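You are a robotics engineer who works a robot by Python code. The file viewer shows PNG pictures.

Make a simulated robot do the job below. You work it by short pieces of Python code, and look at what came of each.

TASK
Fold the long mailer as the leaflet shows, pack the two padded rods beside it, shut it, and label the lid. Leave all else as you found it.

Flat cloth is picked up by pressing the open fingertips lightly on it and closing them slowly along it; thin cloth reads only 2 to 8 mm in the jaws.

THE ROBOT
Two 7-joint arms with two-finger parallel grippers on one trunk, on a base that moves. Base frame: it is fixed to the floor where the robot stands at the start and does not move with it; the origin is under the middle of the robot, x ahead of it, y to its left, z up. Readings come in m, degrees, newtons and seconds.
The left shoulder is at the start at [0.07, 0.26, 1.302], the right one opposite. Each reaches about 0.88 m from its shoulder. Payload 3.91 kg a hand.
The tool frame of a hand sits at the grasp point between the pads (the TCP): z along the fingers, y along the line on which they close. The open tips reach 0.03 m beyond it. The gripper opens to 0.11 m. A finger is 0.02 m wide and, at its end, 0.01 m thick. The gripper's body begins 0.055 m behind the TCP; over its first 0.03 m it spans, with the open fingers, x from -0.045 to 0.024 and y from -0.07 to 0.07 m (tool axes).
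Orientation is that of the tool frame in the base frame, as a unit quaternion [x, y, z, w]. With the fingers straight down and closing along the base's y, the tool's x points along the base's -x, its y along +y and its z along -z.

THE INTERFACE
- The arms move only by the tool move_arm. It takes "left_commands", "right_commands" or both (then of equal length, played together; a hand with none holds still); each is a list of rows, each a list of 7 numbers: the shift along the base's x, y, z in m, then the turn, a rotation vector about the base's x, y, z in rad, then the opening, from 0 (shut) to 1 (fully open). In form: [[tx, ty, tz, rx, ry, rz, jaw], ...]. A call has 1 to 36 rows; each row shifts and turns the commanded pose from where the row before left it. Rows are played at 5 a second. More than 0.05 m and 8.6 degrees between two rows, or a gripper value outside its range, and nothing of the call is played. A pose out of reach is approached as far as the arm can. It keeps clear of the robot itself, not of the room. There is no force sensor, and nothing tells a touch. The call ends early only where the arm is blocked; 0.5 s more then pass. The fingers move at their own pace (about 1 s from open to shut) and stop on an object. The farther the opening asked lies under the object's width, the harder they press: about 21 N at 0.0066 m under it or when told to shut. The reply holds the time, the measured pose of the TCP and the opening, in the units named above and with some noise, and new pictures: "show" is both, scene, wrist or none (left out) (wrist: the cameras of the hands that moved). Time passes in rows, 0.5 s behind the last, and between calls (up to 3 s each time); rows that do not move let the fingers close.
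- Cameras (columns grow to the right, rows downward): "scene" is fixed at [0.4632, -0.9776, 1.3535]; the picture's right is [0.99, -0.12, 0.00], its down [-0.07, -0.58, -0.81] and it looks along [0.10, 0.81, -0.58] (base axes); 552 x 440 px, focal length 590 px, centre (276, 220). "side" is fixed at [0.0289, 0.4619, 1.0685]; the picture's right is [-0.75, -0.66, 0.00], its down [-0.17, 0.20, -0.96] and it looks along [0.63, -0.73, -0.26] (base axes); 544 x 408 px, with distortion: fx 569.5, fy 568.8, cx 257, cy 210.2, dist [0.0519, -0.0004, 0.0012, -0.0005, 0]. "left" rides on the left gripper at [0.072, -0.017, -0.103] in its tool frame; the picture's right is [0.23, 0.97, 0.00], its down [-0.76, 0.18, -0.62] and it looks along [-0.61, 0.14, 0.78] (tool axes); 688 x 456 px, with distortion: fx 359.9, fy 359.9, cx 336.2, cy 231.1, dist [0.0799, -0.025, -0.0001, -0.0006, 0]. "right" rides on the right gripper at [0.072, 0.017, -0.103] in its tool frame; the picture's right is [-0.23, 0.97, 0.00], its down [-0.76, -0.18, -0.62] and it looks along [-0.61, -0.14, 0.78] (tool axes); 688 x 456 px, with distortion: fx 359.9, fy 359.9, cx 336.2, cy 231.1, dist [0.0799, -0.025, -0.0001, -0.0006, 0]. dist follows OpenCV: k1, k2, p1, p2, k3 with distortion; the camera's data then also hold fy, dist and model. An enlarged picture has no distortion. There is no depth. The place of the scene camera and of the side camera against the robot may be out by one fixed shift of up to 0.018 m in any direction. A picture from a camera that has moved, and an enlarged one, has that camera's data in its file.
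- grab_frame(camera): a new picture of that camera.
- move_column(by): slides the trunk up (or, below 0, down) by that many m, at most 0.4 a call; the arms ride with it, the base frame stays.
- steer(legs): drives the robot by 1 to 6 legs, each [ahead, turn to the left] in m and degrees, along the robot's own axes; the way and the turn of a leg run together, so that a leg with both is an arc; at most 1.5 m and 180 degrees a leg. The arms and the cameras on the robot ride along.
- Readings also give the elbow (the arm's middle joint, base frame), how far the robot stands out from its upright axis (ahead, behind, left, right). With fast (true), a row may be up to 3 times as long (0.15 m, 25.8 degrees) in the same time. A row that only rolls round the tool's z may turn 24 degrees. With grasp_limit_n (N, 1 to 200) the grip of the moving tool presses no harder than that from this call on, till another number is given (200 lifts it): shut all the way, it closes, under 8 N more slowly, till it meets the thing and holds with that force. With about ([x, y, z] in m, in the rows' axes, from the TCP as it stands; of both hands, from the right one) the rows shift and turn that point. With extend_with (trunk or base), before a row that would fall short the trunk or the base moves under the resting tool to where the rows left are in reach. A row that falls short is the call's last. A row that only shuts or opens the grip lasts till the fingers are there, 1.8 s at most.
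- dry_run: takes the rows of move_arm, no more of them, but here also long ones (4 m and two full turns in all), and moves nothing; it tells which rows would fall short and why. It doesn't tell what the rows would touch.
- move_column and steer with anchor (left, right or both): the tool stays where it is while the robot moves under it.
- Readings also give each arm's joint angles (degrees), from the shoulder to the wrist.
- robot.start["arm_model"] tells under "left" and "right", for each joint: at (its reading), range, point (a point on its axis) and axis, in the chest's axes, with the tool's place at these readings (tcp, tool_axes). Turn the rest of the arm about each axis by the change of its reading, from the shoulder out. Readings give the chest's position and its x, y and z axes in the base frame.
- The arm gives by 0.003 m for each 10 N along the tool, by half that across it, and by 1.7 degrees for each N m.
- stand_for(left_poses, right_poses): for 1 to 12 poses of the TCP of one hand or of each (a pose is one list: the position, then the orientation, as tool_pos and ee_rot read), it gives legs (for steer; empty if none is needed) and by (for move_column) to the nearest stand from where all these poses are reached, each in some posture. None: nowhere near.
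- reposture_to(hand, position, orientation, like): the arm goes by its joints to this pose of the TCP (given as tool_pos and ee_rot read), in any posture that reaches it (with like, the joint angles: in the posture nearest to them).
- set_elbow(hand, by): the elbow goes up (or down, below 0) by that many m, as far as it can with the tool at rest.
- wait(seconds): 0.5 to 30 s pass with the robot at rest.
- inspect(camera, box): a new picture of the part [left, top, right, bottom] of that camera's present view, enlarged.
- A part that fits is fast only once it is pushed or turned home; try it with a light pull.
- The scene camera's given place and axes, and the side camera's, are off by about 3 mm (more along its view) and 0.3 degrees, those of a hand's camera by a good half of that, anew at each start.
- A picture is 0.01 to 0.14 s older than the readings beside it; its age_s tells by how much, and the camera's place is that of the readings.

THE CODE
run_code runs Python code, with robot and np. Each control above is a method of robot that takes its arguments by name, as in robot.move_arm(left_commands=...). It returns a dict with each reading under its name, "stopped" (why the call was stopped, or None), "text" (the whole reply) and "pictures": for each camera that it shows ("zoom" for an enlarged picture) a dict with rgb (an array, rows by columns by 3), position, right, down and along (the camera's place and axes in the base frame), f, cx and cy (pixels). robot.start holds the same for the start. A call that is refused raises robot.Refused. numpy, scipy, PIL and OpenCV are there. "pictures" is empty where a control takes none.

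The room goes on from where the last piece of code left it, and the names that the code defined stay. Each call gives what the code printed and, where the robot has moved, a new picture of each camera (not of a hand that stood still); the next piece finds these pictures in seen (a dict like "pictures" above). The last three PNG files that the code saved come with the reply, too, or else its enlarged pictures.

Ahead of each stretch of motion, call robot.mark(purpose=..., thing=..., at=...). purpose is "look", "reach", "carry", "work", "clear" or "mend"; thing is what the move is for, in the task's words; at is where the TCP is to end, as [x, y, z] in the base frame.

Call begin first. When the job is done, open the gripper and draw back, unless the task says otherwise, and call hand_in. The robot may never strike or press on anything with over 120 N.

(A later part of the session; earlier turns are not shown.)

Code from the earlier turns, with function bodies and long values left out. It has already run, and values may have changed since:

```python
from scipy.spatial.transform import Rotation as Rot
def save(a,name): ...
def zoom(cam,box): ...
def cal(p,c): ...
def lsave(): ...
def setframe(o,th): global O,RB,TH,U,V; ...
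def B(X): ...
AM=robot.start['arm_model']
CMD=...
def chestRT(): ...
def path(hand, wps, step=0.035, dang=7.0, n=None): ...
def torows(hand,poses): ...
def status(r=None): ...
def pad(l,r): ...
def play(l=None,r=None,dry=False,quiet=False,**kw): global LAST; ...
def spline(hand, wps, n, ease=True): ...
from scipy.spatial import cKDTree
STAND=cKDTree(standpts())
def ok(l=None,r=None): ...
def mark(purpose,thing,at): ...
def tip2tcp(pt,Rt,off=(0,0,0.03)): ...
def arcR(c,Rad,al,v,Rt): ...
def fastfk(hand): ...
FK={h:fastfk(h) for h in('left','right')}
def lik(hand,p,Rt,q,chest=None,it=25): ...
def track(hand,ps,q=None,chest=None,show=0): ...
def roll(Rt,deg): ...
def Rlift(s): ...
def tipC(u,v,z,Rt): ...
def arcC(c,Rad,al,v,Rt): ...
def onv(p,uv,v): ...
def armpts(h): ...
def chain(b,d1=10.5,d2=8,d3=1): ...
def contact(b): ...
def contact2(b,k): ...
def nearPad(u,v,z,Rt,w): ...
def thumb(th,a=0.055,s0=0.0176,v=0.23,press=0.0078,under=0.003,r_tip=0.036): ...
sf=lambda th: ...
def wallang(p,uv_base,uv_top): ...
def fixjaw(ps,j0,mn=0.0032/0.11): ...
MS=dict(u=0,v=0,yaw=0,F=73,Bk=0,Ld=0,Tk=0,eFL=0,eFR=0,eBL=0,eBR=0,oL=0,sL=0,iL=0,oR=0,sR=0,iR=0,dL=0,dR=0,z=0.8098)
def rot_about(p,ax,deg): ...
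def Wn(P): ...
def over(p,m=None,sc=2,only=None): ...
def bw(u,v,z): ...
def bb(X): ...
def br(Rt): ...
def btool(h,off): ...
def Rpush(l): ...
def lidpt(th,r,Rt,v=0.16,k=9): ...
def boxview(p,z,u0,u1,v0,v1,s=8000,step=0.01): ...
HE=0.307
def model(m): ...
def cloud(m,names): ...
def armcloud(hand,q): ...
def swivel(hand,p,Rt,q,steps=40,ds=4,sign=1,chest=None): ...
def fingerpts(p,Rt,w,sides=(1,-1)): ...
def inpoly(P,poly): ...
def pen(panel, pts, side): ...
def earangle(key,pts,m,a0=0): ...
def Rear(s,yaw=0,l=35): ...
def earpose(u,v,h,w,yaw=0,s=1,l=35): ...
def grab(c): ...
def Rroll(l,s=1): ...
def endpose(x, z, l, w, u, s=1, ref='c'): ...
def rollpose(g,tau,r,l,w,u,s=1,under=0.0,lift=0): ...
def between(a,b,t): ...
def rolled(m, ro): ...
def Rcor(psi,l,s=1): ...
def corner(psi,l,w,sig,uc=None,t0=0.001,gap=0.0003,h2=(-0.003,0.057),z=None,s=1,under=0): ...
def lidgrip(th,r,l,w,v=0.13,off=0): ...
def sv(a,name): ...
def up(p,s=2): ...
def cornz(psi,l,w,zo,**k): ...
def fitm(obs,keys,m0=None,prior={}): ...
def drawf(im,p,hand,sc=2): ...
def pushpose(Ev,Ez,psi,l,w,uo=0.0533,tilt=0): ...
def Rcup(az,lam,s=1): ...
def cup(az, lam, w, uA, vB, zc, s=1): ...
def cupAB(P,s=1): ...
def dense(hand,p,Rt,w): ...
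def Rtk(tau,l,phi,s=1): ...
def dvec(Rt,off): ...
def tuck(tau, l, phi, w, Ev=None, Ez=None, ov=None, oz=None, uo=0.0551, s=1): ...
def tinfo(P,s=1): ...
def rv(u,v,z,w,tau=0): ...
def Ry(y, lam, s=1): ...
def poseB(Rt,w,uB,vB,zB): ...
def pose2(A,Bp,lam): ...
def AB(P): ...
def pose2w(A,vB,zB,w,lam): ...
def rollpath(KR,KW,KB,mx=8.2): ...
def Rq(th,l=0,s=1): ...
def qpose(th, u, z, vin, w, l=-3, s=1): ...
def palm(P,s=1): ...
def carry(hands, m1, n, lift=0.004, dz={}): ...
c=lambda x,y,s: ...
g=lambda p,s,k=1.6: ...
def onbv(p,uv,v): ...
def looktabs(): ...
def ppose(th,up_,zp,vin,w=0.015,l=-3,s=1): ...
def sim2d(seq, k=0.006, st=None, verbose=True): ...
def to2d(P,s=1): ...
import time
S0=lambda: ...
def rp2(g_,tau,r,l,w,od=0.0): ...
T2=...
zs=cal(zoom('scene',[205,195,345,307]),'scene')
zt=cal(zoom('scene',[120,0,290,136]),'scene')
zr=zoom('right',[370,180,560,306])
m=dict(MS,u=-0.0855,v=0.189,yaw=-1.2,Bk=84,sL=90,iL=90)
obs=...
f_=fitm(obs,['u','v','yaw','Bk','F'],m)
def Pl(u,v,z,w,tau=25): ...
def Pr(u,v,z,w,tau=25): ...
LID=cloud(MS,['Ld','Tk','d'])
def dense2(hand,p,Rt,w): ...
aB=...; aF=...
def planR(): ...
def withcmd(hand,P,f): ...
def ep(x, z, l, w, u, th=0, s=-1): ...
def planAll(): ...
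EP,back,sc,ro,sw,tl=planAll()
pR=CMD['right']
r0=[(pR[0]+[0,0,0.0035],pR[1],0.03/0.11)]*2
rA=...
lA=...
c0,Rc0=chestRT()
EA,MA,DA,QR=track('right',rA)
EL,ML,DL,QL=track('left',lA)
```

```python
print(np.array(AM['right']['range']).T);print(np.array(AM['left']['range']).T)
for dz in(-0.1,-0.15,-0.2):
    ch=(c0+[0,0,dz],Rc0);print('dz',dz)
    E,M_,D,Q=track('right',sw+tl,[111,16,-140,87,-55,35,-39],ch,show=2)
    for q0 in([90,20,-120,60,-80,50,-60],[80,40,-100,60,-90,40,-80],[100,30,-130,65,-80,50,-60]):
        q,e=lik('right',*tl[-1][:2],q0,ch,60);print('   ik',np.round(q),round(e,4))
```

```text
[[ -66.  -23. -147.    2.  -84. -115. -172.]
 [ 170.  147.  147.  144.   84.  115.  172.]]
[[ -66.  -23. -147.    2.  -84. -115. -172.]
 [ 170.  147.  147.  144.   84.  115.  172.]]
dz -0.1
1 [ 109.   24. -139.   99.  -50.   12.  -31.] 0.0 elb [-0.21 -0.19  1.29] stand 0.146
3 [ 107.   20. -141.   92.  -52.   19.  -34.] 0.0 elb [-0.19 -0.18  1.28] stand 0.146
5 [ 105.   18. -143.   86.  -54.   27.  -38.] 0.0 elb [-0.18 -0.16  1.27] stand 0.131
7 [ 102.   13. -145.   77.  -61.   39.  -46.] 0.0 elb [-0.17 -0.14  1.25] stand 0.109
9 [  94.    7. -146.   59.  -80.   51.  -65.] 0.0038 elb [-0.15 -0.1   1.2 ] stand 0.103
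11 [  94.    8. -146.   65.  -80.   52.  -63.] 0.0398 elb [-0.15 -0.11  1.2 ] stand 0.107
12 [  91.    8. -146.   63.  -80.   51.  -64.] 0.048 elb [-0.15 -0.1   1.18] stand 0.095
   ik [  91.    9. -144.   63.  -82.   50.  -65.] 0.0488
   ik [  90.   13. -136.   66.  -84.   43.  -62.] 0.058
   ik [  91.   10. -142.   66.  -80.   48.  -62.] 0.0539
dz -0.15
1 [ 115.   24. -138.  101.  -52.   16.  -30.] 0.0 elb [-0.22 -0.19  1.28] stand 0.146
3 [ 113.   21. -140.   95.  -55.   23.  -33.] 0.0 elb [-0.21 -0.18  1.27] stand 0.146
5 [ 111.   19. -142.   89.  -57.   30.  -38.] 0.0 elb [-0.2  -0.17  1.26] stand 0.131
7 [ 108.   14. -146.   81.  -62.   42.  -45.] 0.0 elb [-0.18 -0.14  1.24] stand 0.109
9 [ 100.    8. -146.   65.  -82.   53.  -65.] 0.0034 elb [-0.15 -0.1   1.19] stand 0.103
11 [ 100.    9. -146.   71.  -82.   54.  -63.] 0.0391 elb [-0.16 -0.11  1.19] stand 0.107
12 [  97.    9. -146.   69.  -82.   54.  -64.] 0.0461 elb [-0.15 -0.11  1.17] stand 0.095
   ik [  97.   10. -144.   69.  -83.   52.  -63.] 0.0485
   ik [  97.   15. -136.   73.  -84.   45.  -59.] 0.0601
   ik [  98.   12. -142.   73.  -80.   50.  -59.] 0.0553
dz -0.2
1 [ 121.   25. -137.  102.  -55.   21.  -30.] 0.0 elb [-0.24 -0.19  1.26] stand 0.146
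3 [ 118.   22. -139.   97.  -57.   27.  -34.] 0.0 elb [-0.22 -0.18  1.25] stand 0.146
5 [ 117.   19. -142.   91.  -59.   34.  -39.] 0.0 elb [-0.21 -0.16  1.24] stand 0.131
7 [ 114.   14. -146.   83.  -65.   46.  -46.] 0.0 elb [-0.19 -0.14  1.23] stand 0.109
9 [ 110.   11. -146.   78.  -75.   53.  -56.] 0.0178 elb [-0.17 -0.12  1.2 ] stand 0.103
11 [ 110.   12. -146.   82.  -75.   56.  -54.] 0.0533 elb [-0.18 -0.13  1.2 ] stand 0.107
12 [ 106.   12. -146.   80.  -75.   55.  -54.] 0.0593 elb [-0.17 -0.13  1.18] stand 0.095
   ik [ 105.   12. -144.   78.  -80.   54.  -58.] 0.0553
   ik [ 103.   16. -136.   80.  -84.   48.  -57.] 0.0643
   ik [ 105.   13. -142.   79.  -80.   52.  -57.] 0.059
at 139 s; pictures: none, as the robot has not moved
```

```python
def chestat(turn,dz,fwd=0):
    Rz=Rot.from_rotvec([0,0,np.radians(turn)]);return (Rz.apply(c0*[1,1,0]+[fwd,0,0])+[0,0,c0[2]+dz],Rz*Rc0)
MS0=dict(MS)
for turn in(10,20,28):
  for dz in(0,-0.08,-0.16):
    for dv in(0,0.05):
        MS.update(v=MS0['v']+dv);EP,back,sc,ro,sw,tl=planAll();ch=chestat(turn,dz);qr=QR[-1];ql=QL[-1]
        for t in np.linspace(0,1,8):
            c_=chestat(turn*t,dz*t);qr=lik('right',*rA[-1][:2],qr,c_)[0];ql=lik('left',*Pl(0.055,-0.177,0.06,0,25+10*t)[:2],ql,c_)[0]
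        E,M_,D,Q=track('left',[Pl(0.055,-0.177,0.027,0,35)]*3+[Pl(0.055,-0.177,0.06,0,35)],ql,ch);s_='L %.3f %d %s |'%(E,M_,np.round(Q[0]).astype(int))
        for nm,ps in(('ears',EP),('back',back),('scoop',sc),('roll',ro),('sand',sw),('tilt',tl)):
            E,M_,D,Q=track('right',ps,qr,ch);qr=Q[-1];s_+=' %s %.3f %d'%(nm,E,M_)
        print(turn,dz,dv,s_,np.round(qr).astype(int))
MS.update(MS0)
```

```text
10 0 0 L 0.000 6 [ 66 -16 -98  49 -42  -1  62] | ears 0.000 21 back 0.000 10 scoop 0.000 1 roll 0.000 1 sand 0.000 1 tilt 0.033 1 [  76   16 -146   51  -79   49  -69]
10 0 0.05 L 0.000 16 [ 66  -7 -96  63 -43  -5  63] | ears 0.000 25 back 0.000 9 scoop 0.000 6 roll 0.000 4 sand 0.000 1 tilt 0.028 1 [  77   12 -146   53  -77   52  -62]
10 -0.08 0 L 0.000 9 [ 73 -13 -92  61 -49  -4  70] | ears 0.000 19 back 0.000 1 scoop 0.000 2 roll 0.000 3 sand 0.000 1 tilt 0.026 1 [  88   19 -146   65  -82   50  -65]
10 -0.08 0.05 L 0.000 18 [ 73  -4 -91  73 -50  -7  71] | ears 0.000 24 back 0.000 6 scoop 0.000 7 roll 0.000 8 sand 0.000 5 tilt 0.026 1 [  89   16 -146   70  -75   53  -54]
10 -0.16 0 L 0.000 10 [ 80 -12 -87  68 -57  -4  77] | ears 0.000 18 back 0.000 1 scoop 0.000 5 roll 0.000 11 sand 0.000 7 tilt 0.041 2 [ 101   25 -144   82  -79   49  -54]
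10 -0.16 0.05 L 0.000 19 [ 80  -4 -86  79 -58  -6  79] | ears 0.000 23 back 0.000 4 scoop 0.000 7 roll 0.000 13 sand 0.000 8 tilt 0.023 1 [  99   18 -145   80  -79   56  -54]
20 0 0 L 0.073 2 [ 62 -20 -97  47 -48   3  53] | ears 0.000 21 back 0.000 12 scoop 0.000 2 roll 0.000 1 sand 0.000 1 tilt 0.010 1 [  73   26 -146   51  -82   51  -72]
20 0 0.05 L 0.001 1 [ 65 -22 -97  44 -46   2  53] | ears 0.000 24 back 0.000 9 scoop 0.000 3 roll 0.000 2 sand 0.000 1 tilt 0.003 1 [  74   21 -146   53  -81   54  -67]
20 -0.08 0 L 0.049 1 [ 73 -22 -97  53 -50   5  64] | ears 0.000 17 back 0.000 1 scoop 0.000 1 roll 0.000 5 sand 0.000 3 tilt 0.009 1 [  87   33 -145   70  -83   48  -64]
20 -0.08 0.05 L 0.000 4 [ 74 -19 -94  58 -50   1  64] | ears 0.000 19 back 0.000 4 scoop 0.000 6 roll 0.000 9 sand 0.000 7 tilt 0.000 1 [  87   27 -146   71  -81   53  -59]
20 -0.16 0 L 0.068 2 [  86  -21 -101   61  -51   17   77] | ears 0.000 15 back 0.000 1 scoop 0.000 6 roll 0.000 13 sand 0.000 9 tilt 0.035 2 [ 101   42 -142   90  -81   44  -51]
20 -0.16 0.05 L 0.000 5 [ 81 -17 -88  65 -57   1  71] | ears 0.000 17 back 0.000 7 scoop 0.000 10 roll 0.000 16 sand 0.000 12 tilt 0.019 3 [ 100   36 -141   90  -80   49  -47]
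28 0 0 L 0.166 5 [ 60 -17 -97  54 -54   5  47] | ears 0.000 18 back 0.000 14 scoop 0.000 3 roll 0.000 4 sand 0.000 5 tilt 0.000 1 [  73   37 -145   59  -77   50  -67]
28 0 0.05 L 0.110 5 [ 61 -17 -97  53 -52   5  48] | ears 0.000 20 back 0.000 8 scoop 0.000 2 roll 0.000 4 sand 0.000 4 tilt 0.000 1 [  76   35 -146   67  -70   51  -55]
28 -0.08 0 L 0.108 1 [ 63 -21 -83  55 -60  -5  48] | ears 0.000 4 back 0.000 1 scoop 0.000 3 roll 0.000 12 sand 0.000 10 tilt 0.000 1 [  87   44 -146   76  -81   46  -62]
28 -0.08 0.05 L 0.073 2 [ 67 -21 -85  54 -62  -1  50] | ears 0.000 5 back 0.000 9 scoop 0.000 11 roll 0.000 18 sand 0.000 13 tilt 0.000 1 [  86   43 -139   80  -82   45  -54]
28 -0.16 0 L 0.169 2 [  90  -20 -105   68  -53   31   75] | ears 0.038 1 back 0.000 1 scoop 0.000 29 roll 0.000 1 sand 0.000 2 tilt 0.026 1 [ 102   53 -145   93  -83   42  -52]
28 -0.16 0.05 L 0.101 3 [  89  -20 -104   67  -50   24   75] | ears 0.000 10 back 0.000 9 scoop 0.000 12 roll 0.000 2 sand 0.000 1 tilt 0.000 1 [ 101   45 -146   92  -83   49  -50]
at 139 s; pictures: none, as the robot has not moved
```

```python
rs=np.random.RandomState(1);lo_,hi_=np.array(AM['right']['range']).T
def allik(hand,P,ch,n=60):
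    out=[]
    for i in range(n):
        q0=rs.uniform(lo_+10,hi_-10);q0[0]=rs.uniform(20,130);q0[1]=rs.uniform(0,80);q0[3]=rs.uniform(40,100);q0[6]=rs.uniform(-120,60)
        q,e=lik(hand,P[0],P[1],q0,ch,50)
        if e<3e-4: out.append((q,B(ch[0]+ch[1].apply(FK[hand](q)[2][3])),np.min(np.minimum(q-lo_,hi_-q))))
    return sorted(out,key=lambda x:x[0][2])
t0=time.time()
for turn,dz in((0,0),(12,0),(12,-0.08)):
    ch=chestat(turn,dz)
    for th,u,z in((0,0.025,0.025),(31,-0.007,0.021),(54,-0.038,0.012)):
        S=allik('right',qpose(th,u,z,-0.005,0.015,s=-1),ch,40);print('turn',turn,dz,'th',th,len(S))
        for q,e,m_ in S[::max(1,len(S)//6)]: print('    ',np.round(q).astype(int),np.round(e,2),round(m_))
print(time.time()-t0)
```

```text
turn 0 0 th 0 26
     [  96   21 -146   90  -39    4  -33] [-0.19 -0.19  1.31] 1
     [ 74  33 -97  84 -75 -14 -52] [-0.24 -0.24  1.2 ] 9
     [ 67  34 -84  82 -82 -20 -55] [-0.25 -0.23  1.17] 2
     [ 93 -22 137  90  41   4  10] [-0.14  0.05  1.3 ] 1
     [ 94 -21 139  90  40   4   9] [-0.14  0.05  1.3 ] 2
     [ 96 -19 144  91  35   6   6] [-0.13  0.03  1.31] 3
     [ 97 -18 146  91  33   6   5] [-0.13  0.03  1.32] 1
code40:20: RuntimeWarning: divide by zero encountered in scalar divide
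  Jw=J*w;dq=np.degrees(w*(Jw.T@np.linalg.solve(Jw@Jw.T+1e-5*np.eye(6),e)));dq*=min(1,12/np.abs(dq).max())
turn 0 0 th 31 33
     [  84    6 -146   51  -69   44  -60] [-0.15 -0.09  1.23] 1
     [  82    6 -142   48  -73   42  -64] [-0.16 -0.09  1.22] 5
     [  79    7 -133   41  -83   35  -72] [-0.16 -0.09  1.2 ] 1
     [ 76 -11 116  41  82  36  50] [-0.15 -0.02  1.2 ] 2
     [ 78 -12 120  44  79  39  47] [-0.15 -0.02  1.2 ] 5
     [ 85 -12 140  58  54  50  27] [-0.14 -0.01  1.24] 7
     [ 87 -11 145  61  46  52  21] [-0.14 -0.02  1.25] 2
turn 0 0 th 54 0
turn 12 0 th 0 26
     [  98   40 -146  102  -42   -5  -33] [-0.16 -0.22  1.31] 1
     [  74   51 -102   98  -70  -15  -44] [-0.21 -0.26  1.22] 14
     [ 63  52 -82  97 -80 -20 -47] [-0.23 -0.26  1.18] 4
     [ 67 -21  89  96  82 -21  17] [-0.12  0.12  1.16] 2
     [ 76 -20 104  98  70 -15  13] [-0.1   0.12  1.2 ] 3
     [ 96  -8 141 102  37  -4   0] [-0.08  0.05  1.31] 6
     [ 98  -5 145 102  32  -3  -2] [-0.08  0.03  1.32] 2
turn 12 0 th 31 30
     [  89   26 -146   74  -59   34  -46] [-0.11 -0.14  1.27] 1
     [  87   28 -140   73  -64   32  -49] [-0.12 -0.14  1.26] 7
     [  81   32 -124   68  -79   23  -57] [-0.13 -0.16  1.23] 5
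     [  79   32 -118   66  -83   19  -59] [-0.14 -0.16  1.22] 1
     [ 76 -10 110  68  78  23  32] [-0.09  0.05  1.2 ] 6
     [ 88  -4 139  77  47  39  14] [-0.08  0.02  1.26] 8
turn 12 0 th 54 0
turn 12 -0.08 th 0 31
     [ 110   43 -146  110  -49    0  -30] [-0.18 -0.23  1.29] 1
     [ 106   46 -137  109  -55   -2  -32] [-0.19 -0.24  1.27] 10
     [  85   54 -101  107  -79   -9  -37] [-0.22 -0.27  1.19] 5
     [-65 145  19 111 -35   2 -26] [-0.16 -0.19  1.33] 1
     [103 -12 132 110  46   0  -2] [-0.09  0.07  1.28] 11
     [109  -6 144 111  33   2  -6] [-0.09  0.04  1.32] 3
     [110  -5 146 111  31   3  -7] [-0.09  0.03  1.32] 1
turn 12 -0.08 th 31 27
     [ 100   30 -146   85  -64   36  -44] [-0.12 -0.16  1.25] 1
     [  99   31 -143   84  -67   34  -46] [-0.13 -0.16  1.25] 4
     [  94   34 -130   81  -79   29  -51] [-0.13 -0.18  1.22] 5
     [  92   35 -125   80  -83   26  -52] [-0.14 -0.18  1.21] 1
     [ 84 -13 107  80  81  27  24] [-0.08  0.07  1.17] 3
     [ 93 -11 124  85  63  36  17] [-0.08  0.06  1.22] 12
     [101  -5 142  89  39  43   5] [-0.08  0.03  1.27] 5
turn 12 -0.08 th 54 16
     [ 84   4 138  55  83  68  47] [-0.09 -0.03  1.15] 1
     [ 84   4 138  56  82  68  47] [-0.09 -0.03  1.15] 2
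     [ 84   4 139  57  80  68  45] [-0.09 -0.03  1.16] 4
     [ 87   3 142  62  69  70  36] [-0.08 -0.02  1.17] 5
     [ 87   3 143  63  66  70  33] [-0.08 -0.02  1.18] 4
     [ 87   3 143  63  66  70  33] [-0.08 -0.02  1.18] 4
     [ 89   2 145  66  58  71  27] [-0.08 -0.02  1.19] 2
     [ 89   2 145  66  57  71  26] [-0.08 -0.02  1.19] 2
6.717847585678101
at 139 s; pictures: none, as the robot has not moved
```

```python
import warnings;warnings.filterwarnings('ignore')
def best(hand,P,ch,q0,n=5):
    lo,hi=np.array(AM[hand]['range']).T;bq,bm=None,-99
    q,e=lik(hand,P[0],P[1],q0,ch,60)
    if e>3e-4: return q,-e*1000
    bq,bm=q,np.min(np.minimum(q-lo,hi-q))
    for sg in(1,-1):
        qq=q;prev=None
        for k in range(12):
            t,R,Pp,A=FK[hand](qq);J=np.vstack([np.cross(A,t-Pp).T,A.T*0.2]);nn=np.linalg.svd(J)[2][-1]
            nn=nn*(sg*np.sign(nn[2]) if prev is None else np.sign(nn@prev));prev=nn
            qq,e=lik(hand,P[0],P[1],qq+nn*4,ch);m_=np.min(np.minimum(qq-lo,hi-qq))
            if e>3e-4 or m_<bm-1: break
            if m_>bm: bq,bm=qq,m_
    return bq,bm
def setend(ue,ve,yaw):
    a=np.radians(yaw);MS.update(u=ue-HE*np.sin(a),v=ve+HE*np.cos(a),yaw=yaw)
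t0=time.time()
for turn in(0,10,18):
  for ue,ve,yaw in((-0.105,-0.07,-1),(-0.105,-0.07,-10),(-0.105,-0.07,-16),(-0.14,-0.07,-10),(-0.14,-0.07,-18)):
    s_=''
    for dz in(0,-0.07,-0.14):
        setend(ue,ve,yaw);ch=chestat(turn,dz)
        q,m_=best('right',ppose(55,0.0415,0.036,-0.0025,s=-1),ch,[85,20,-135,65,-72,48,-55]);ql,ml=best('left',Pl(0.055,-0.165,0.027,0,30),ch,[73,-6,-91,70,-50,-7,71])
        s_+=' | dz %.2f R %5.1f %s L %5.1f'%(dz,m_,np.round(q[[2,3,4,5]]).astype(int),ml)
    print(turn,(ue,ve,yaw),s_)
MS.update(MS0);print(time.time()-t0)
```

```text
0 (-0.105, -0.07, -1)  | dz 0.00 R -48.4 [-145   53  -75   49] L  28.7 | dz -0.07 R -39.8 [-145   63  -78   52] L  29.7 | dz -0.14 R -34.4 [-145   71  -81   56] L  30.0
0 (-0.105, -0.07, -10)  | dz 0.00 R -45.5 [-143   51  -75   54] L  25.0 | dz -0.07 R -34.8 [-144   60  -78   58] L  27.0 | dz -0.14 R -30.8 [-143   68  -82   60] L  27.9
0 (-0.105, -0.07, -16)  | dz 0.00 R -42.6 [-142   49  -75   57] L  21.0 | dz -0.07 R -32.0 [-143   58  -78   60] L  23.8 | dz -0.14 R -28.9 [-141   67  -81   62] L  25.3
0 (-0.14, -0.07, -10)  | dz 0.00 R -28.1 [-144   54  -76   54] L  26.3 | dz -0.07 R -17.7 [-144   63  -80   57] L  27.6 | dz -0.14 R -18.6 [-141   75  -81   58] L  28.2
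0 (-0.14, -0.07, -18)  | dz 0.00 R -24.8 [-142   52  -76   58] L  21.9 | dz -0.07 R -13.9 [-142   61  -81   60] L  24.1 | dz -0.14 R  -5.1 [-145   69  -83   67] L  25.3
10 (-0.105, -0.07, -1)  | dz 0.00 R -29.1 [-142   59  -76   47] L  15.2 | dz -0.07 R -18.2 [-144   69  -79   52] L  16.6 | dz -0.14 R -15.1 [-144   78  -83   54] L  17.2
10 (-0.105, -0.07, -10)  | dz 0.00 R -20.2 [-145   53  -76   57] L   9.0 | dz -0.07 R -10.7 [-145   63  -81   58] L  12.1 | dz -0.14 R -14.2 [-142   77  -81   57] L  13.5
10 (-0.105, -0.07, -16)  | dz 0.00 R -18.5 [-143   52  -76   59] L   2.4 | dz -0.07 R -10.5 [-142   63  -80   59] L   7.0 | dz -0.14 R  -3.5 [-145   72  -83   64] L   9.3
10 (-0.14, -0.07, -10)  | dz 0.00 R   1.6 [-145   51  -82   58] L  12.2 | dz -0.07 R   4.7 [-142   71  -79   55] L  14.1 | dz -0.14 R   4.2 [-143   83  -80   57] L  15.0
10 (-0.14, -0.07, -18)  | dz 0.00 R   4.6 [-142   53  -79   60] L   5.1 | dz -0.07 R   6.7 [-140   72  -76   57] L   8.7 | dz -0.14 R   6.5 [-141   83  -77   59] L  10.5
18 (-0.105, -0.07, -1)  | dz 0.00 R -15.3 [-141   64  -76   46] L   3.5 | dz -0.07 R   2.5 [-144   71  -81   51] L   5.6 | dz -0.14 R -24.5 [-137   91  -80   45] L   6.6
18 (-0.105, -0.07, -10)  | dz 0.00 R   2.2 [-144   51  -82   59] L -30.2 | dz -0.07 R   3.9 [-143   71  -79   55] L -96.3 | dz -0.14 R   2.5 [-144   82  -81   57] L  -0.7
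18 (-0.105, -0.07, -16)  | dz 0.00 R   3.7 [-143   53  -78   61] L -86.0 | dz -0.07 R   5.5 [-140   71  -79   56] L -87.1 | dz -0.14 R   3.4 [-144   82  -78   58] L -92.6
18 (-0.14, -0.07, -10)  | dz 0.00 R   8.9 [-138   67  -75   49] L -63.7 | dz -0.07 R   7.6 [-139   82  -75   49] L   2.6 | dz -0.14 R   6.4 [-141   93  -78   51] L   3.9
18 (-0.14, -0.07, -18)  | dz 0.00 R  10.6 [-136   68  -71   51] L -92.3 | dz -0.07 R  10.1 [-136   82  -74   50] L -56.4 | dz -0.14 R   7.7 [-139   93  -75   53] L -90.7
3.9021520614624023
at 139 s; pictures: none, as the robot has not moved
```

```python
MS.update(MS0);EP,back,sc,ro,sw,tl=planAll()
ALL=cloud(MS,['F','Bk','Ld','Tk','e','o','s','i','d']);LID=cloud(MS,['Ld','Tk','d'])
def check(l,r,K=None,skip=0):
    l,r=pad(l,r);K=K or ALL
    for i in range(len(l or r)):
        a=l[i] if l else CMD['left'];b_=r[i] if r else CMD['right'];DL=dense2('left',a[0],a[1],a[2]*0.11);DR=dense2('right',b_[0],b_[1],b_[2]*0.11)
        print(i+1,'L',np.round(bb(a[0]+a[1].apply([0,0,0.03]))-[0,0,0.8098],3),'box %.3f stand %.2f'%(K.query(DL)[0].min(),STAND.query(DL)[0].min()),'| R',np.round(bb(b_[0]+b_[1].apply([0,0,0.03]))-[0,0,0.8098],3),'box %.3f stand %.2f'%(K.query(DR)[0].min(),STAND.query(DR)[0].min()),'| hands %.3f'%cKDTree(DL).query(DR)[0].min())
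def rowsok(hand,ps):
    R_=np.array(torows(hand,ps));return np.linalg.norm(R_[:,:3],axis=1).max().round(4),np.degrees(np.linalg.norm(R_[:,3:6],axis=1)).max().round(1)
pR=CMD['right'];r0=[(pR[0]+[0,0,0.0035],pR[1],0.03/0.11)]*2
rA=r0+withcmd('right',r0[-1],lambda:spline('right',[Pr(0.056,0.15,0.08,0.035),Pr(0.05,0.0,0.092,0.07),earpose(0.025,0.31,0.08,0.11,10,-1,28),EP[0]],14));rA=fixjaw(rA,0)
Rm_=between(Rq(52),Pl(0,0,0,0)[1],0.45)
lA=spline('left',[qpose(48,-0.018,0.078,-0.0075,0.015),(tip2tcp(bw(0.035,0.2,0.8098+0.10),Rm_),Rm_,0.015/0.11),Pl(0.056,-0.06,0.092,0.03),Pl(0.056,-0.158,0.068,0.03)],len(rA));lA=fixjaw(lA,CMD['left'][2])
check(lA,rA);print(rowsok('left',lA),rowsok('right',rA));ok(lA,rA)
```

```text
1 L [-0.024  0.307  0.067] box 0.007 stand 0.31 | R [0.057 0.175 0.027] box 0.012 stand 0.18 | hands 0.051
2 L [-0.013  0.304  0.082] box 0.022 stand 0.31 | R [0.057 0.175 0.027] box 0.012 stand 0.18 | hands 0.053
3 L [-0.003  0.294  0.088] box 0.029 stand 0.32 | R [0.056 0.161 0.069] box 0.019 stand 0.18 | hands 0.061
4 L [0.006 0.279 0.093] box 0.035 stand 0.32 | R [0.056 0.138 0.083] box 0.032 stand 0.17 | hands 0.075
5 L [0.015 0.26  0.097] box 0.046 stand 0.31 | R [0.054 0.103 0.087] box 0.039 stand 0.16 | hands 0.097
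6 L [0.023 0.239 0.099] box 0.043 stand 0.29 | R [0.053 0.061 0.09 ] box 0.044 stand 0.15 | hands 0.125
7 L [0.03  0.217 0.1  ] box 0.042 stand 0.28 | R [0.051 0.018 0.092] box 0.047 stand 0.14 | hands 0.155
8 L [0.037 0.195 0.1  ] box 0.040 stand 0.26 | R [ 0.049 -0.021  0.092] box 0.048 stand 0.14 | hands 0.181
9 L [0.042 0.168 0.099] box 0.040 stand 0.25 | R [ 0.047 -0.06   0.092] box 0.048 stand 0.14 | hands 0.202
10 L [0.046 0.136 0.098] box 0.040 stand 0.23 | R [ 0.045 -0.1    0.091] box 0.048 stand 0.15 | hands 0.210
11 L [0.048 0.099 0.097] box 0.040 stand 0.20 | R [ 0.043 -0.139  0.09 ] box 0.047 stand 0.15 | hands 0.213
12 L [0.05  0.06  0.096] box 0.040 stand 0.18 | R [ 0.04  -0.178  0.089] box 0.045 stand 0.15 | hands 0.212
13 L [0.052 0.021 0.095] box 0.039 stand 0.16 | R [ 0.037 -0.217  0.087] box 0.039 stand 0.15 | hands 0.211
14 L [ 0.054 -0.018  0.094] box 0.039 stand 0.14 | R [ 0.033 -0.254  0.085] box 0.033 stand 0.16 | hands 0.209
15 L [ 0.056 -0.055  0.092] box 0.038 stand 0.14 | R [ 0.029 -0.29   0.082] box 0.026 stand 0.16 | hands 0.208
16 L [ 0.056 -0.089  0.088] box 0.034 stand 0.14 | R [ 0.022 -0.324  0.077] box 0.019 stand 0.17 | hands 0.206
17 L [ 0.056 -0.124  0.079] box 0.026 stand 0.14 | R [ 0.015 -0.355  0.056] box 0.017 stand 0.16 | hands 0.200
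18 L [ 0.056 -0.158  0.068] box 0.017 stand 0.14 | R [ 0.008 -0.385  0.03 ] box 0.008 stand 0.16 | hands 0.195
(np.float64(0.0419), np.float64(6.9)) (np.float64(0.0446), np.float64(3.7))
18 rows: every row is in reach
at 139 s; pictures: scene, side
```

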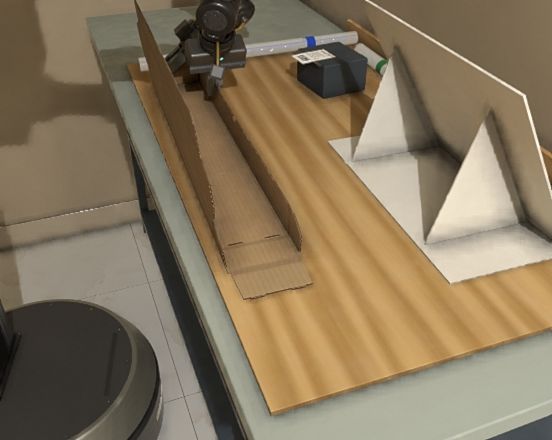

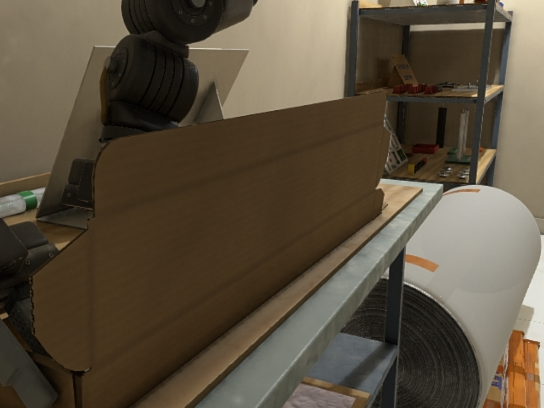

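```python
lA=spline('left',[qpose(48,-0.018,0.078,-0.009,0.015),(tip2tcp(bw(0.035,0.2,0.8098+0.10),Rm_),Rm_,0.015/0.11),Pl(0.056,-0.06,0.092,0.03),Pl(0.056,-0.158,0.068,0.03)],len(rA));lA=fixjaw(lA,CMD['left'][2]);lA[-1]=(*lA[-1][:2],lA[-2][2])
rA[-1]=(*rA[-1][:2],1.0);print([round(x[2]*110,1) for x in rA],[round(x[2]*110,1) for x in lA])
mark('reach','long mailer: right ears and front wall',rA[-1][0])
play(lA,rA)
o=robot.move_column(by=-0.10,anchor='both');LAST=o;status();print(o['text'][:300])
zs=cal(zoom('scene',[205,170,375,306]),'scene');save(np.hstack([up(zs,1.5),over(zs,dict(MS,F=85),1.5)]),'a.png')
pr=grab('right');save(drawf(over(pr,dict(MS,F=85),2,['e','F','Bk','oR']),pr,'right'),'b.png')
```

```text
[30.0, 30.0, 33.3, 39.2, 48.1, 57.1, 66.0, 72.7, 77.6, 82.5, 87.5, 92.4, 97.3, 102.2, 107.1, 107.1, 107.1, 110.0] [15.0, 15.0, 15.0, 15.0, 15.0, 15.0, 15.0, 15.0, 15.0, 19.5, 19.5, 23.6, 23.6, 27.6, 27.6, 27.6, 27.6, 27.6]
left box [-0.0333  0.0457  0.9069] err(mm,box) [-0.6 -0.   1.9] rot [-0.2 -0.1 -0.2] w 0.0275 q [73.8, -3.8, -96.3, 68.8, -53.8, -9.5, 78.8] elb [-0.0582  0.3866  1.1948]
right box [-0.082  -0.2092  0.8646] err(mm,box) [-1.8 -1.  -0.6] rot [-0.1 -0.1 -0. ] w 0.1095 q [82.4, 34.7, -132.4, 54.0, -46.2, 51.6, 0.0] elb [-0.2467 -0.2505  1.2387]
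t 143.3 stopped None chest [-0.0006, -0.0004, 1.3029]
left box [-0.0333  0.0441  0.9069] err(mm,box) [-0.6 -1.7  1.9] rot [-0.2 -0.2 -0.3] w 0.0275 q [82.9, -2.5, -90.0, 77.2, -63.3, -7.0, 88.0] elb [-0.0416  0.3916  1.1557]
right box [-0.0806 -0.2104  0.8661] err(mm,box) [-0.5 -2.1  0.9] rot [-0.1  0.   0. ] w 0.1095 q [95.2, 40.3, -129.8, 66.3, -57.4, 49.4, -0.1] elb [-0.2653 -0.2756  1.2097]
t 145.6 stopped None chest [0.0005, 0.0003, 1.2036]
t: 145.6
left_tool_pos: [0.5301, -0.1237, 0.9069]
left_ee_rot: [0.618, 0.756, -0.137, 0.17]
left_gripper_width: 0.0275
left_joint angles: [82.9, -2.5, -90.0, 77.2, -63.3, -7.0, 88.0]
left_elbow: [0.445, 0.2134, 1.1557]
right_tool_pos: [0.5403, -0.3823, 0.8661]
right_ee_rot: [0.832, -0.482, -0.238, -
at 146 s; pictures: scene, right, left, side, a.png, b.png
```

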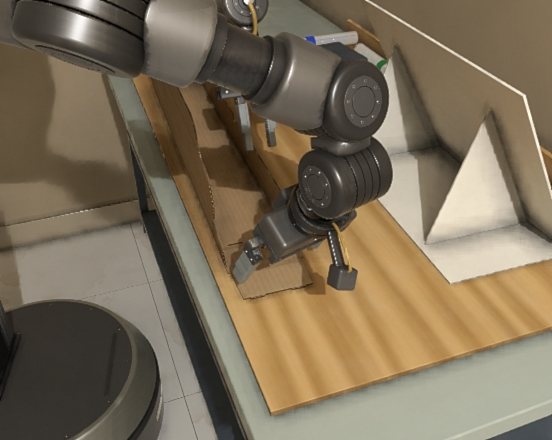

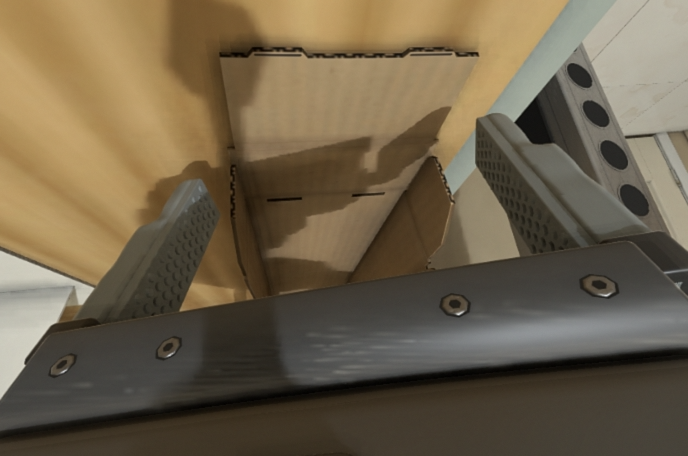

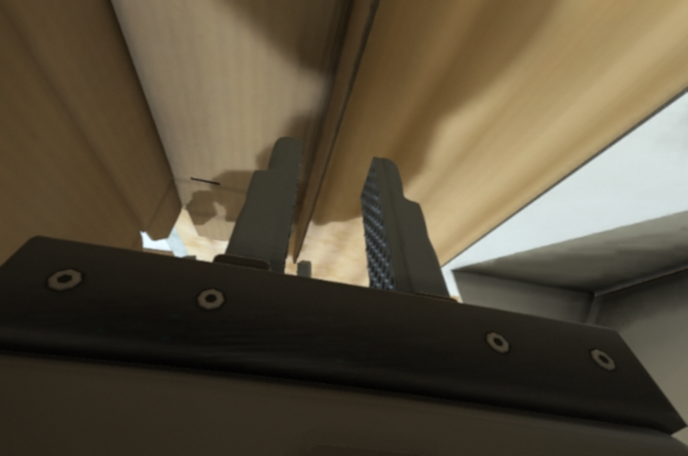

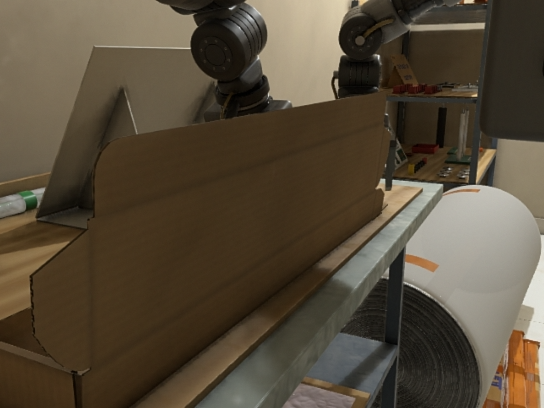

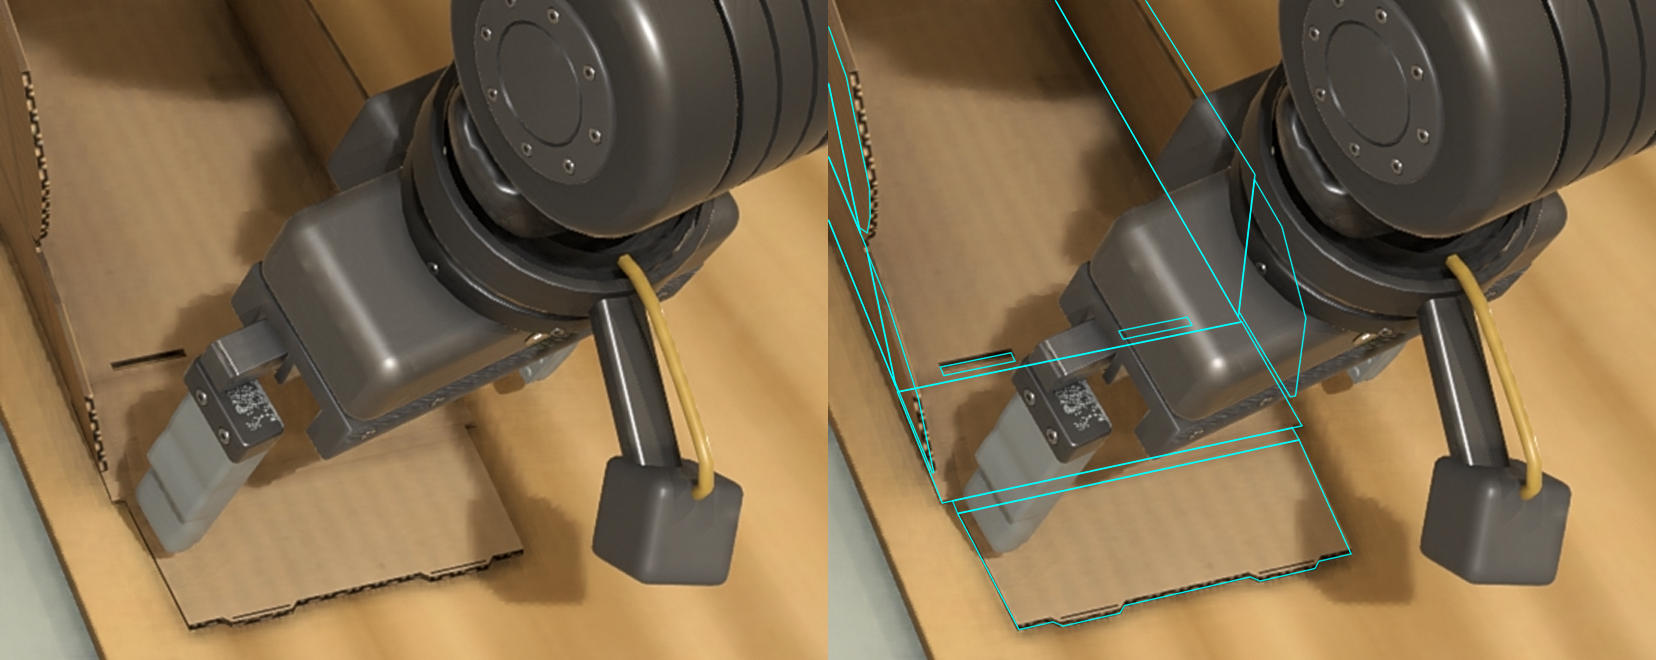

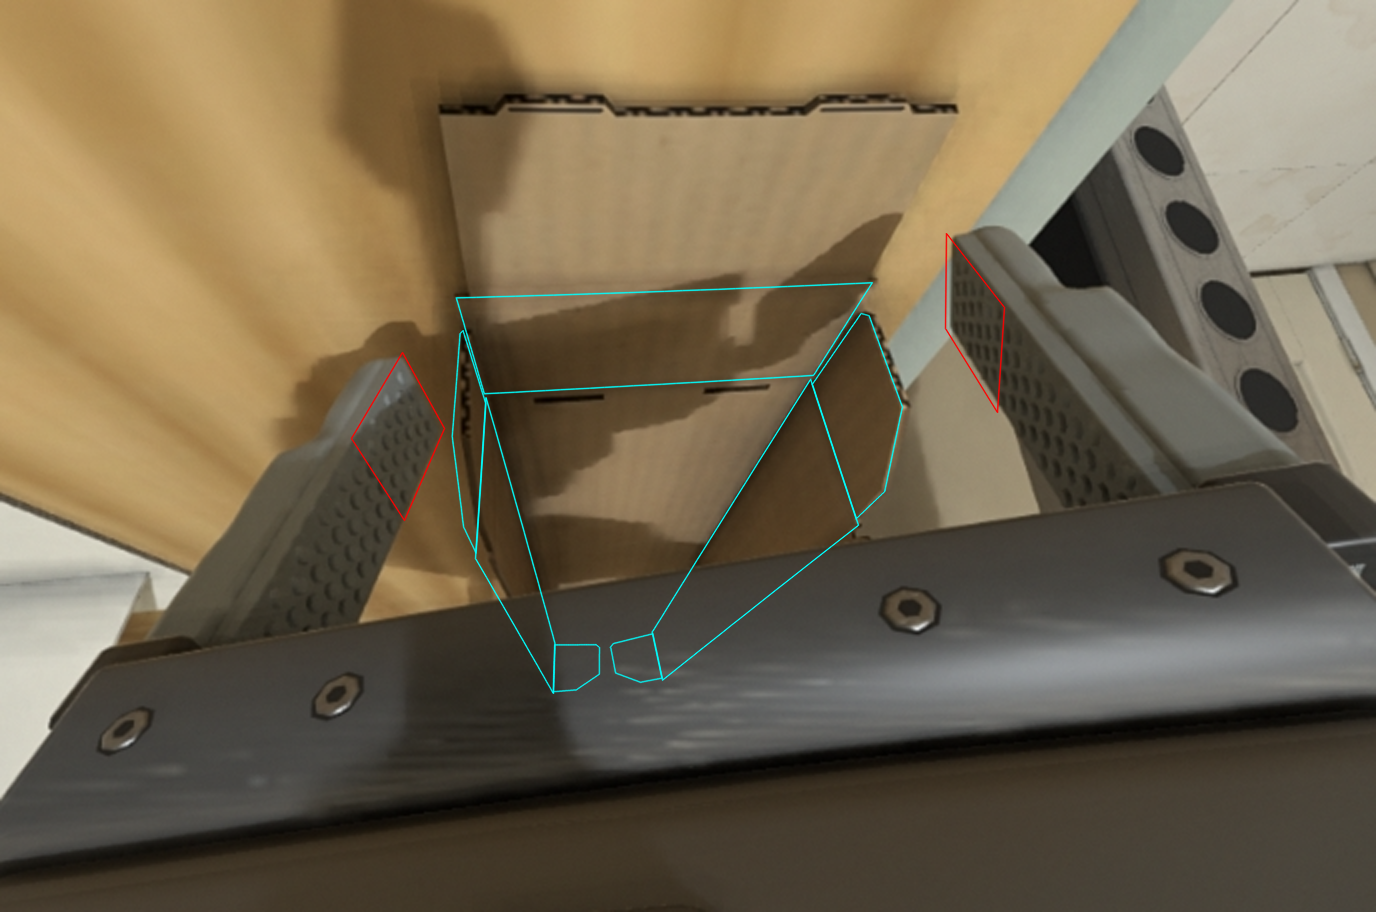

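```python
CMD['left'][0]=CMD['left'][0]+RB.apply([0,-0.0012,0]);CMD['right'][0]=CMD['right'][0]+RB.apply([0.0008,-0.001,0.001])
MS.update(F=90)
PL=Pl(0.0545,-0.177,0.027,0.0276);jl=CMD['left'][2]
l=path('left',[(PL[0],PL[1],jl,2),(PL[0],PL[1],0,1),(PL[0]+[0,0,-0.0045],PL[1],0,1)])
r=[tuple(CMD['right'])]*2+path('right',[EP[1]+(2,)])+EP[2:-1]
print(rowsok('left',l),rowsok('right',r))
mark('work','long mailer: right ears',EP[-1][0])
if ok(l,r): play(l,r)
pr=grab('right');save(drawf(over(pr,dict(MS,eFR=128,eBR=122),2,['eFR','eBR','F','Bk','oR']),pr,'right'),'b.png')
```

```text
(np.float64(0.0224), np.float64(0.0)) (np.float64(0.0154), np.float64(7.3))
12 rows: every row is in reach
left box [-0.0352  0.0279  0.8626] err(mm,box) [-0.7  1.1  3.1] rot [-0.1 -0.  -0.1] w 0.0026 q [79.0, -5.8, -92.5, 70.1, -59.6, -7.7, 83.5] elb [-0.0551  0.3717  1.13  ]
right box [-0.0927 -0.1306  0.8434] err(mm,box) [-2.2 -1.7 -1.5] rot [-0.3  0.2 -0.1] w 0.0566 q [77.7, 48.7, -105.2, 73.4, -51.0, 50.4, 17.0] elb [-0.3124 -0.3055  1.1372]
t 148.5 stopped None chest [-0.0012, -0.001, 1.2014]
at 148 s; pictures: scene, right, left, side, b.png
```

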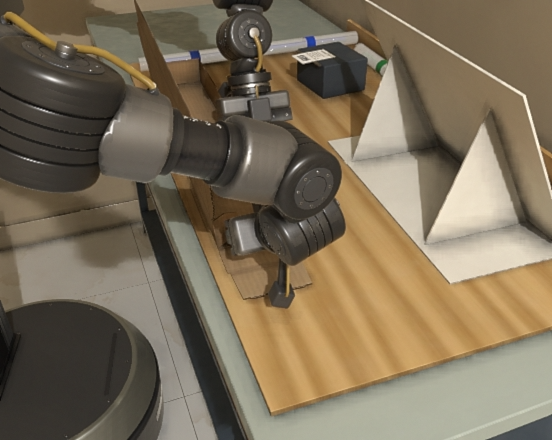

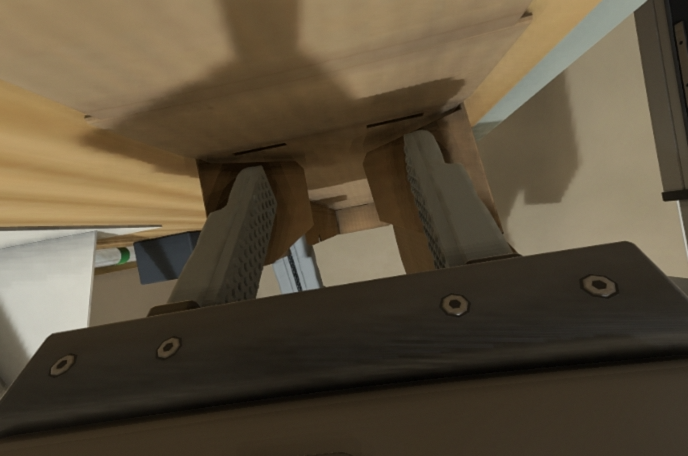

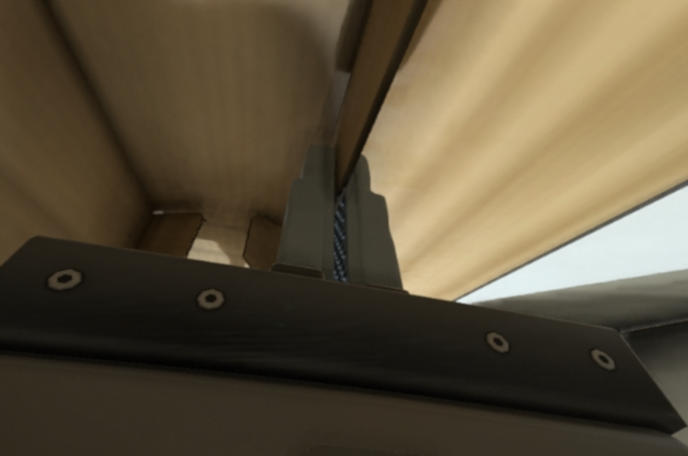

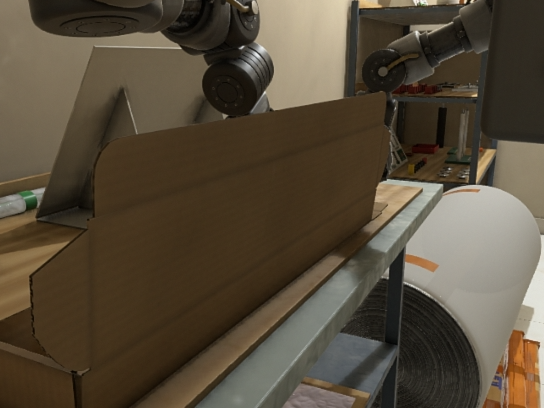

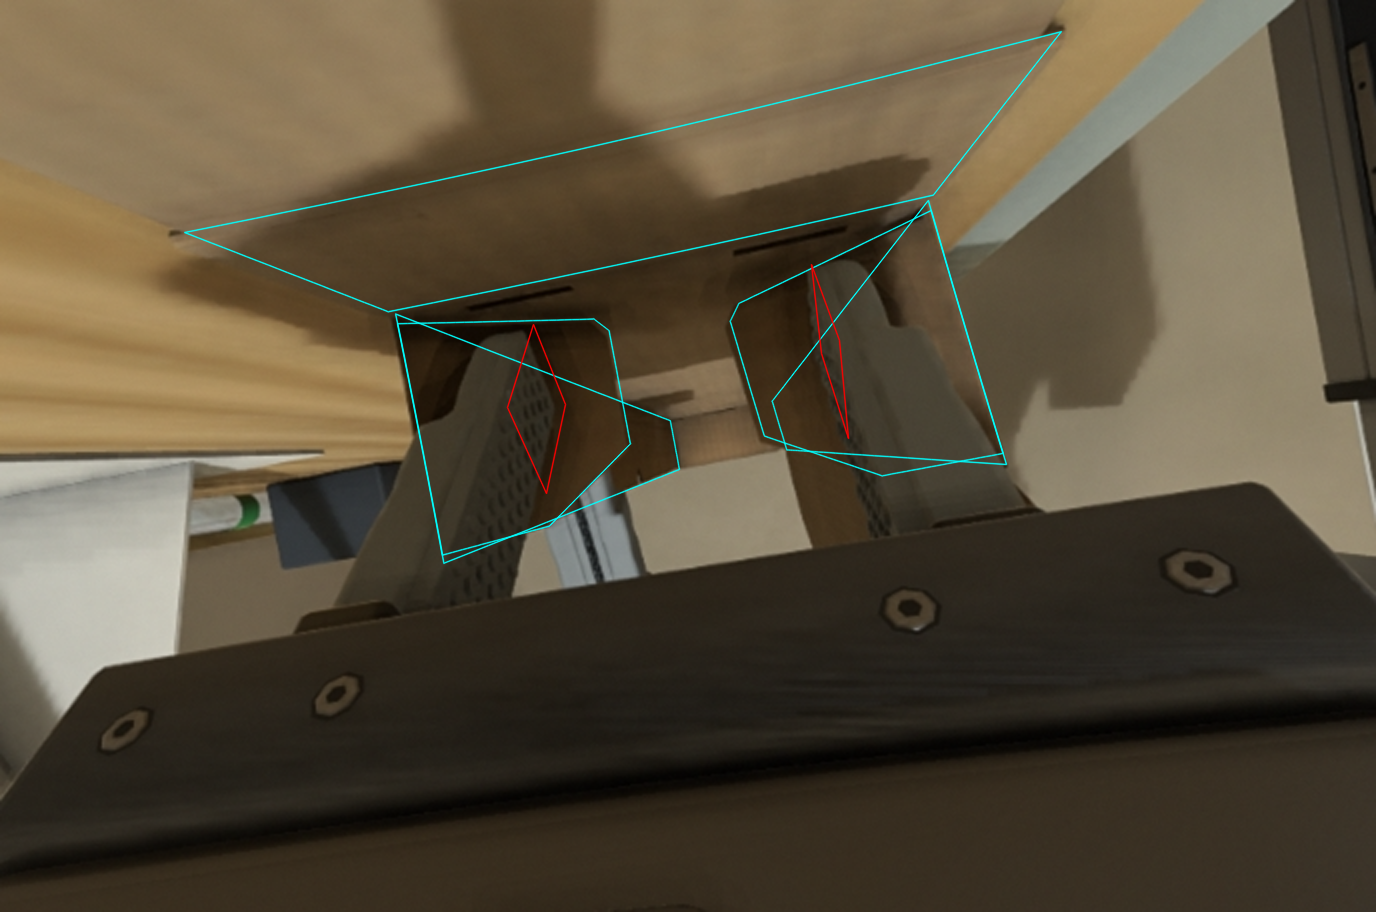

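```python
EPf=earpose(0.001,0.2875,0.018,0.056,3,-1,53)
e0=ep(0.135,0.011,47,0,0.02);mid=between(EPf[1],e0[1],0.45)
back=withcmd('right',EPf,lambda:spline('right',[earpose(0.001,0.338,0.022,0.056,3,-1,50),(tip2tcp(bw(0.006,-0.405,0.8098+0.034),mid),mid,0.2),e0],12))
back=fixjaw(back,EPf[2]);back[-1]=(*back[-1][:2],0)
for p,R,j in back:
    D=dense2('right',p,R,j*0.11);print(np.round(bb(p+R.apply([0,0,0.03]))-[0,0,0.8098],3),round(j*110),'zmin',round(D[:,2].min()-0.8111,3),'lid',round(LID.query(D)[0].min(),3))
r=[EPf,EPf]+back;print(rowsok('right',r))
PG=CMD['left'][0].copy()
l=[tuple(CMD['left'])]*(len(r)-1)+path('left',[(PG+[0,0,0.031],None,0,2)])
if ok(l,r):
    mark('work','long mailer: right ears',EPf[0]);play(None,r[:1],quiet=True)
    pr=grab('right');save(drawf(over(pr,dict(MS,eFR=140,eBR=136),2,['eFR','eBR','F','Bk','oR']),pr,'right'),'b.png')
    mark('reach','long mailer: right end flap',e0[0]);play(l[2:],r[2:])
    zs=cal(zoom('scene',[205,190,375,326]),'scene');save(np.hstack([up(zs,1.5),over(zs,dict(MS,eFR=70,eBR=70),1.5)]),'a.png')
```

```text
[ 0.001 -0.33   0.021] 56 zmin 0.012 lid 0.041
[ 0.002 -0.352  0.024] 51 zmin 0.013 lid 0.057
[ 0.002 -0.368  0.027] 45 zmin 0.014 lid 0.071
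[ 0.003 -0.381  0.03 ] 38 zmin 0.015 lid 0.082
[ 0.004 -0.392  0.032] 32 zmin 0.017 lid 0.091
[ 0.005 -0.401  0.034] 26 zmin 0.018 lid 0.099
[ 0.007 -0.409  0.034] 20 zmin 0.018 lid 0.105
[ 0.009 -0.416  0.033] 17 zmin 0.018 lid 0.11
[ 0.011 -0.423  0.03 ] 14 zmin 0.017 lid 0.116
[ 0.013 -0.43   0.027] 10 zmin 0.015 lid 0.122
[ 0.015 -0.435  0.022] 7 zmin 0.012 lid 0.129
[ 0.017 -0.439  0.017] 3 zmin 0.009 lid 0.131
[ 0.02  -0.442  0.011] 0 zmin 0.005 lid 0.13
(np.float64(0.0418), np.float64(7.5))
16 rows: every row is in reach
left box [-0.0349  0.027   0.8896] err(mm,box) [-0.4  0.2 -0.9] rot [-0.4 -0.3 -0.2] w 0.0026 q [81.3, -5.3, -90.3, 72.6, -62.2, -7.6, 85.7] elb [-0.0492  0.374   1.1437]
right box [-0.0757 -0.2739  0.8398] err(mm,box) [-1.5 -1.7 -1.5] rot [0.1 0.  0.2] w 0.0 q [86.9, 43.1, -141.9, 48.6, -17.8, 75.7, -60.0] elb [-0.2855 -0.2882  1.1625]
t 152.4 stopped None chest [0.0008, 0.0013, 1.2022]
at 152 s; pictures: scene, right, left, side, b.png, a.png
```

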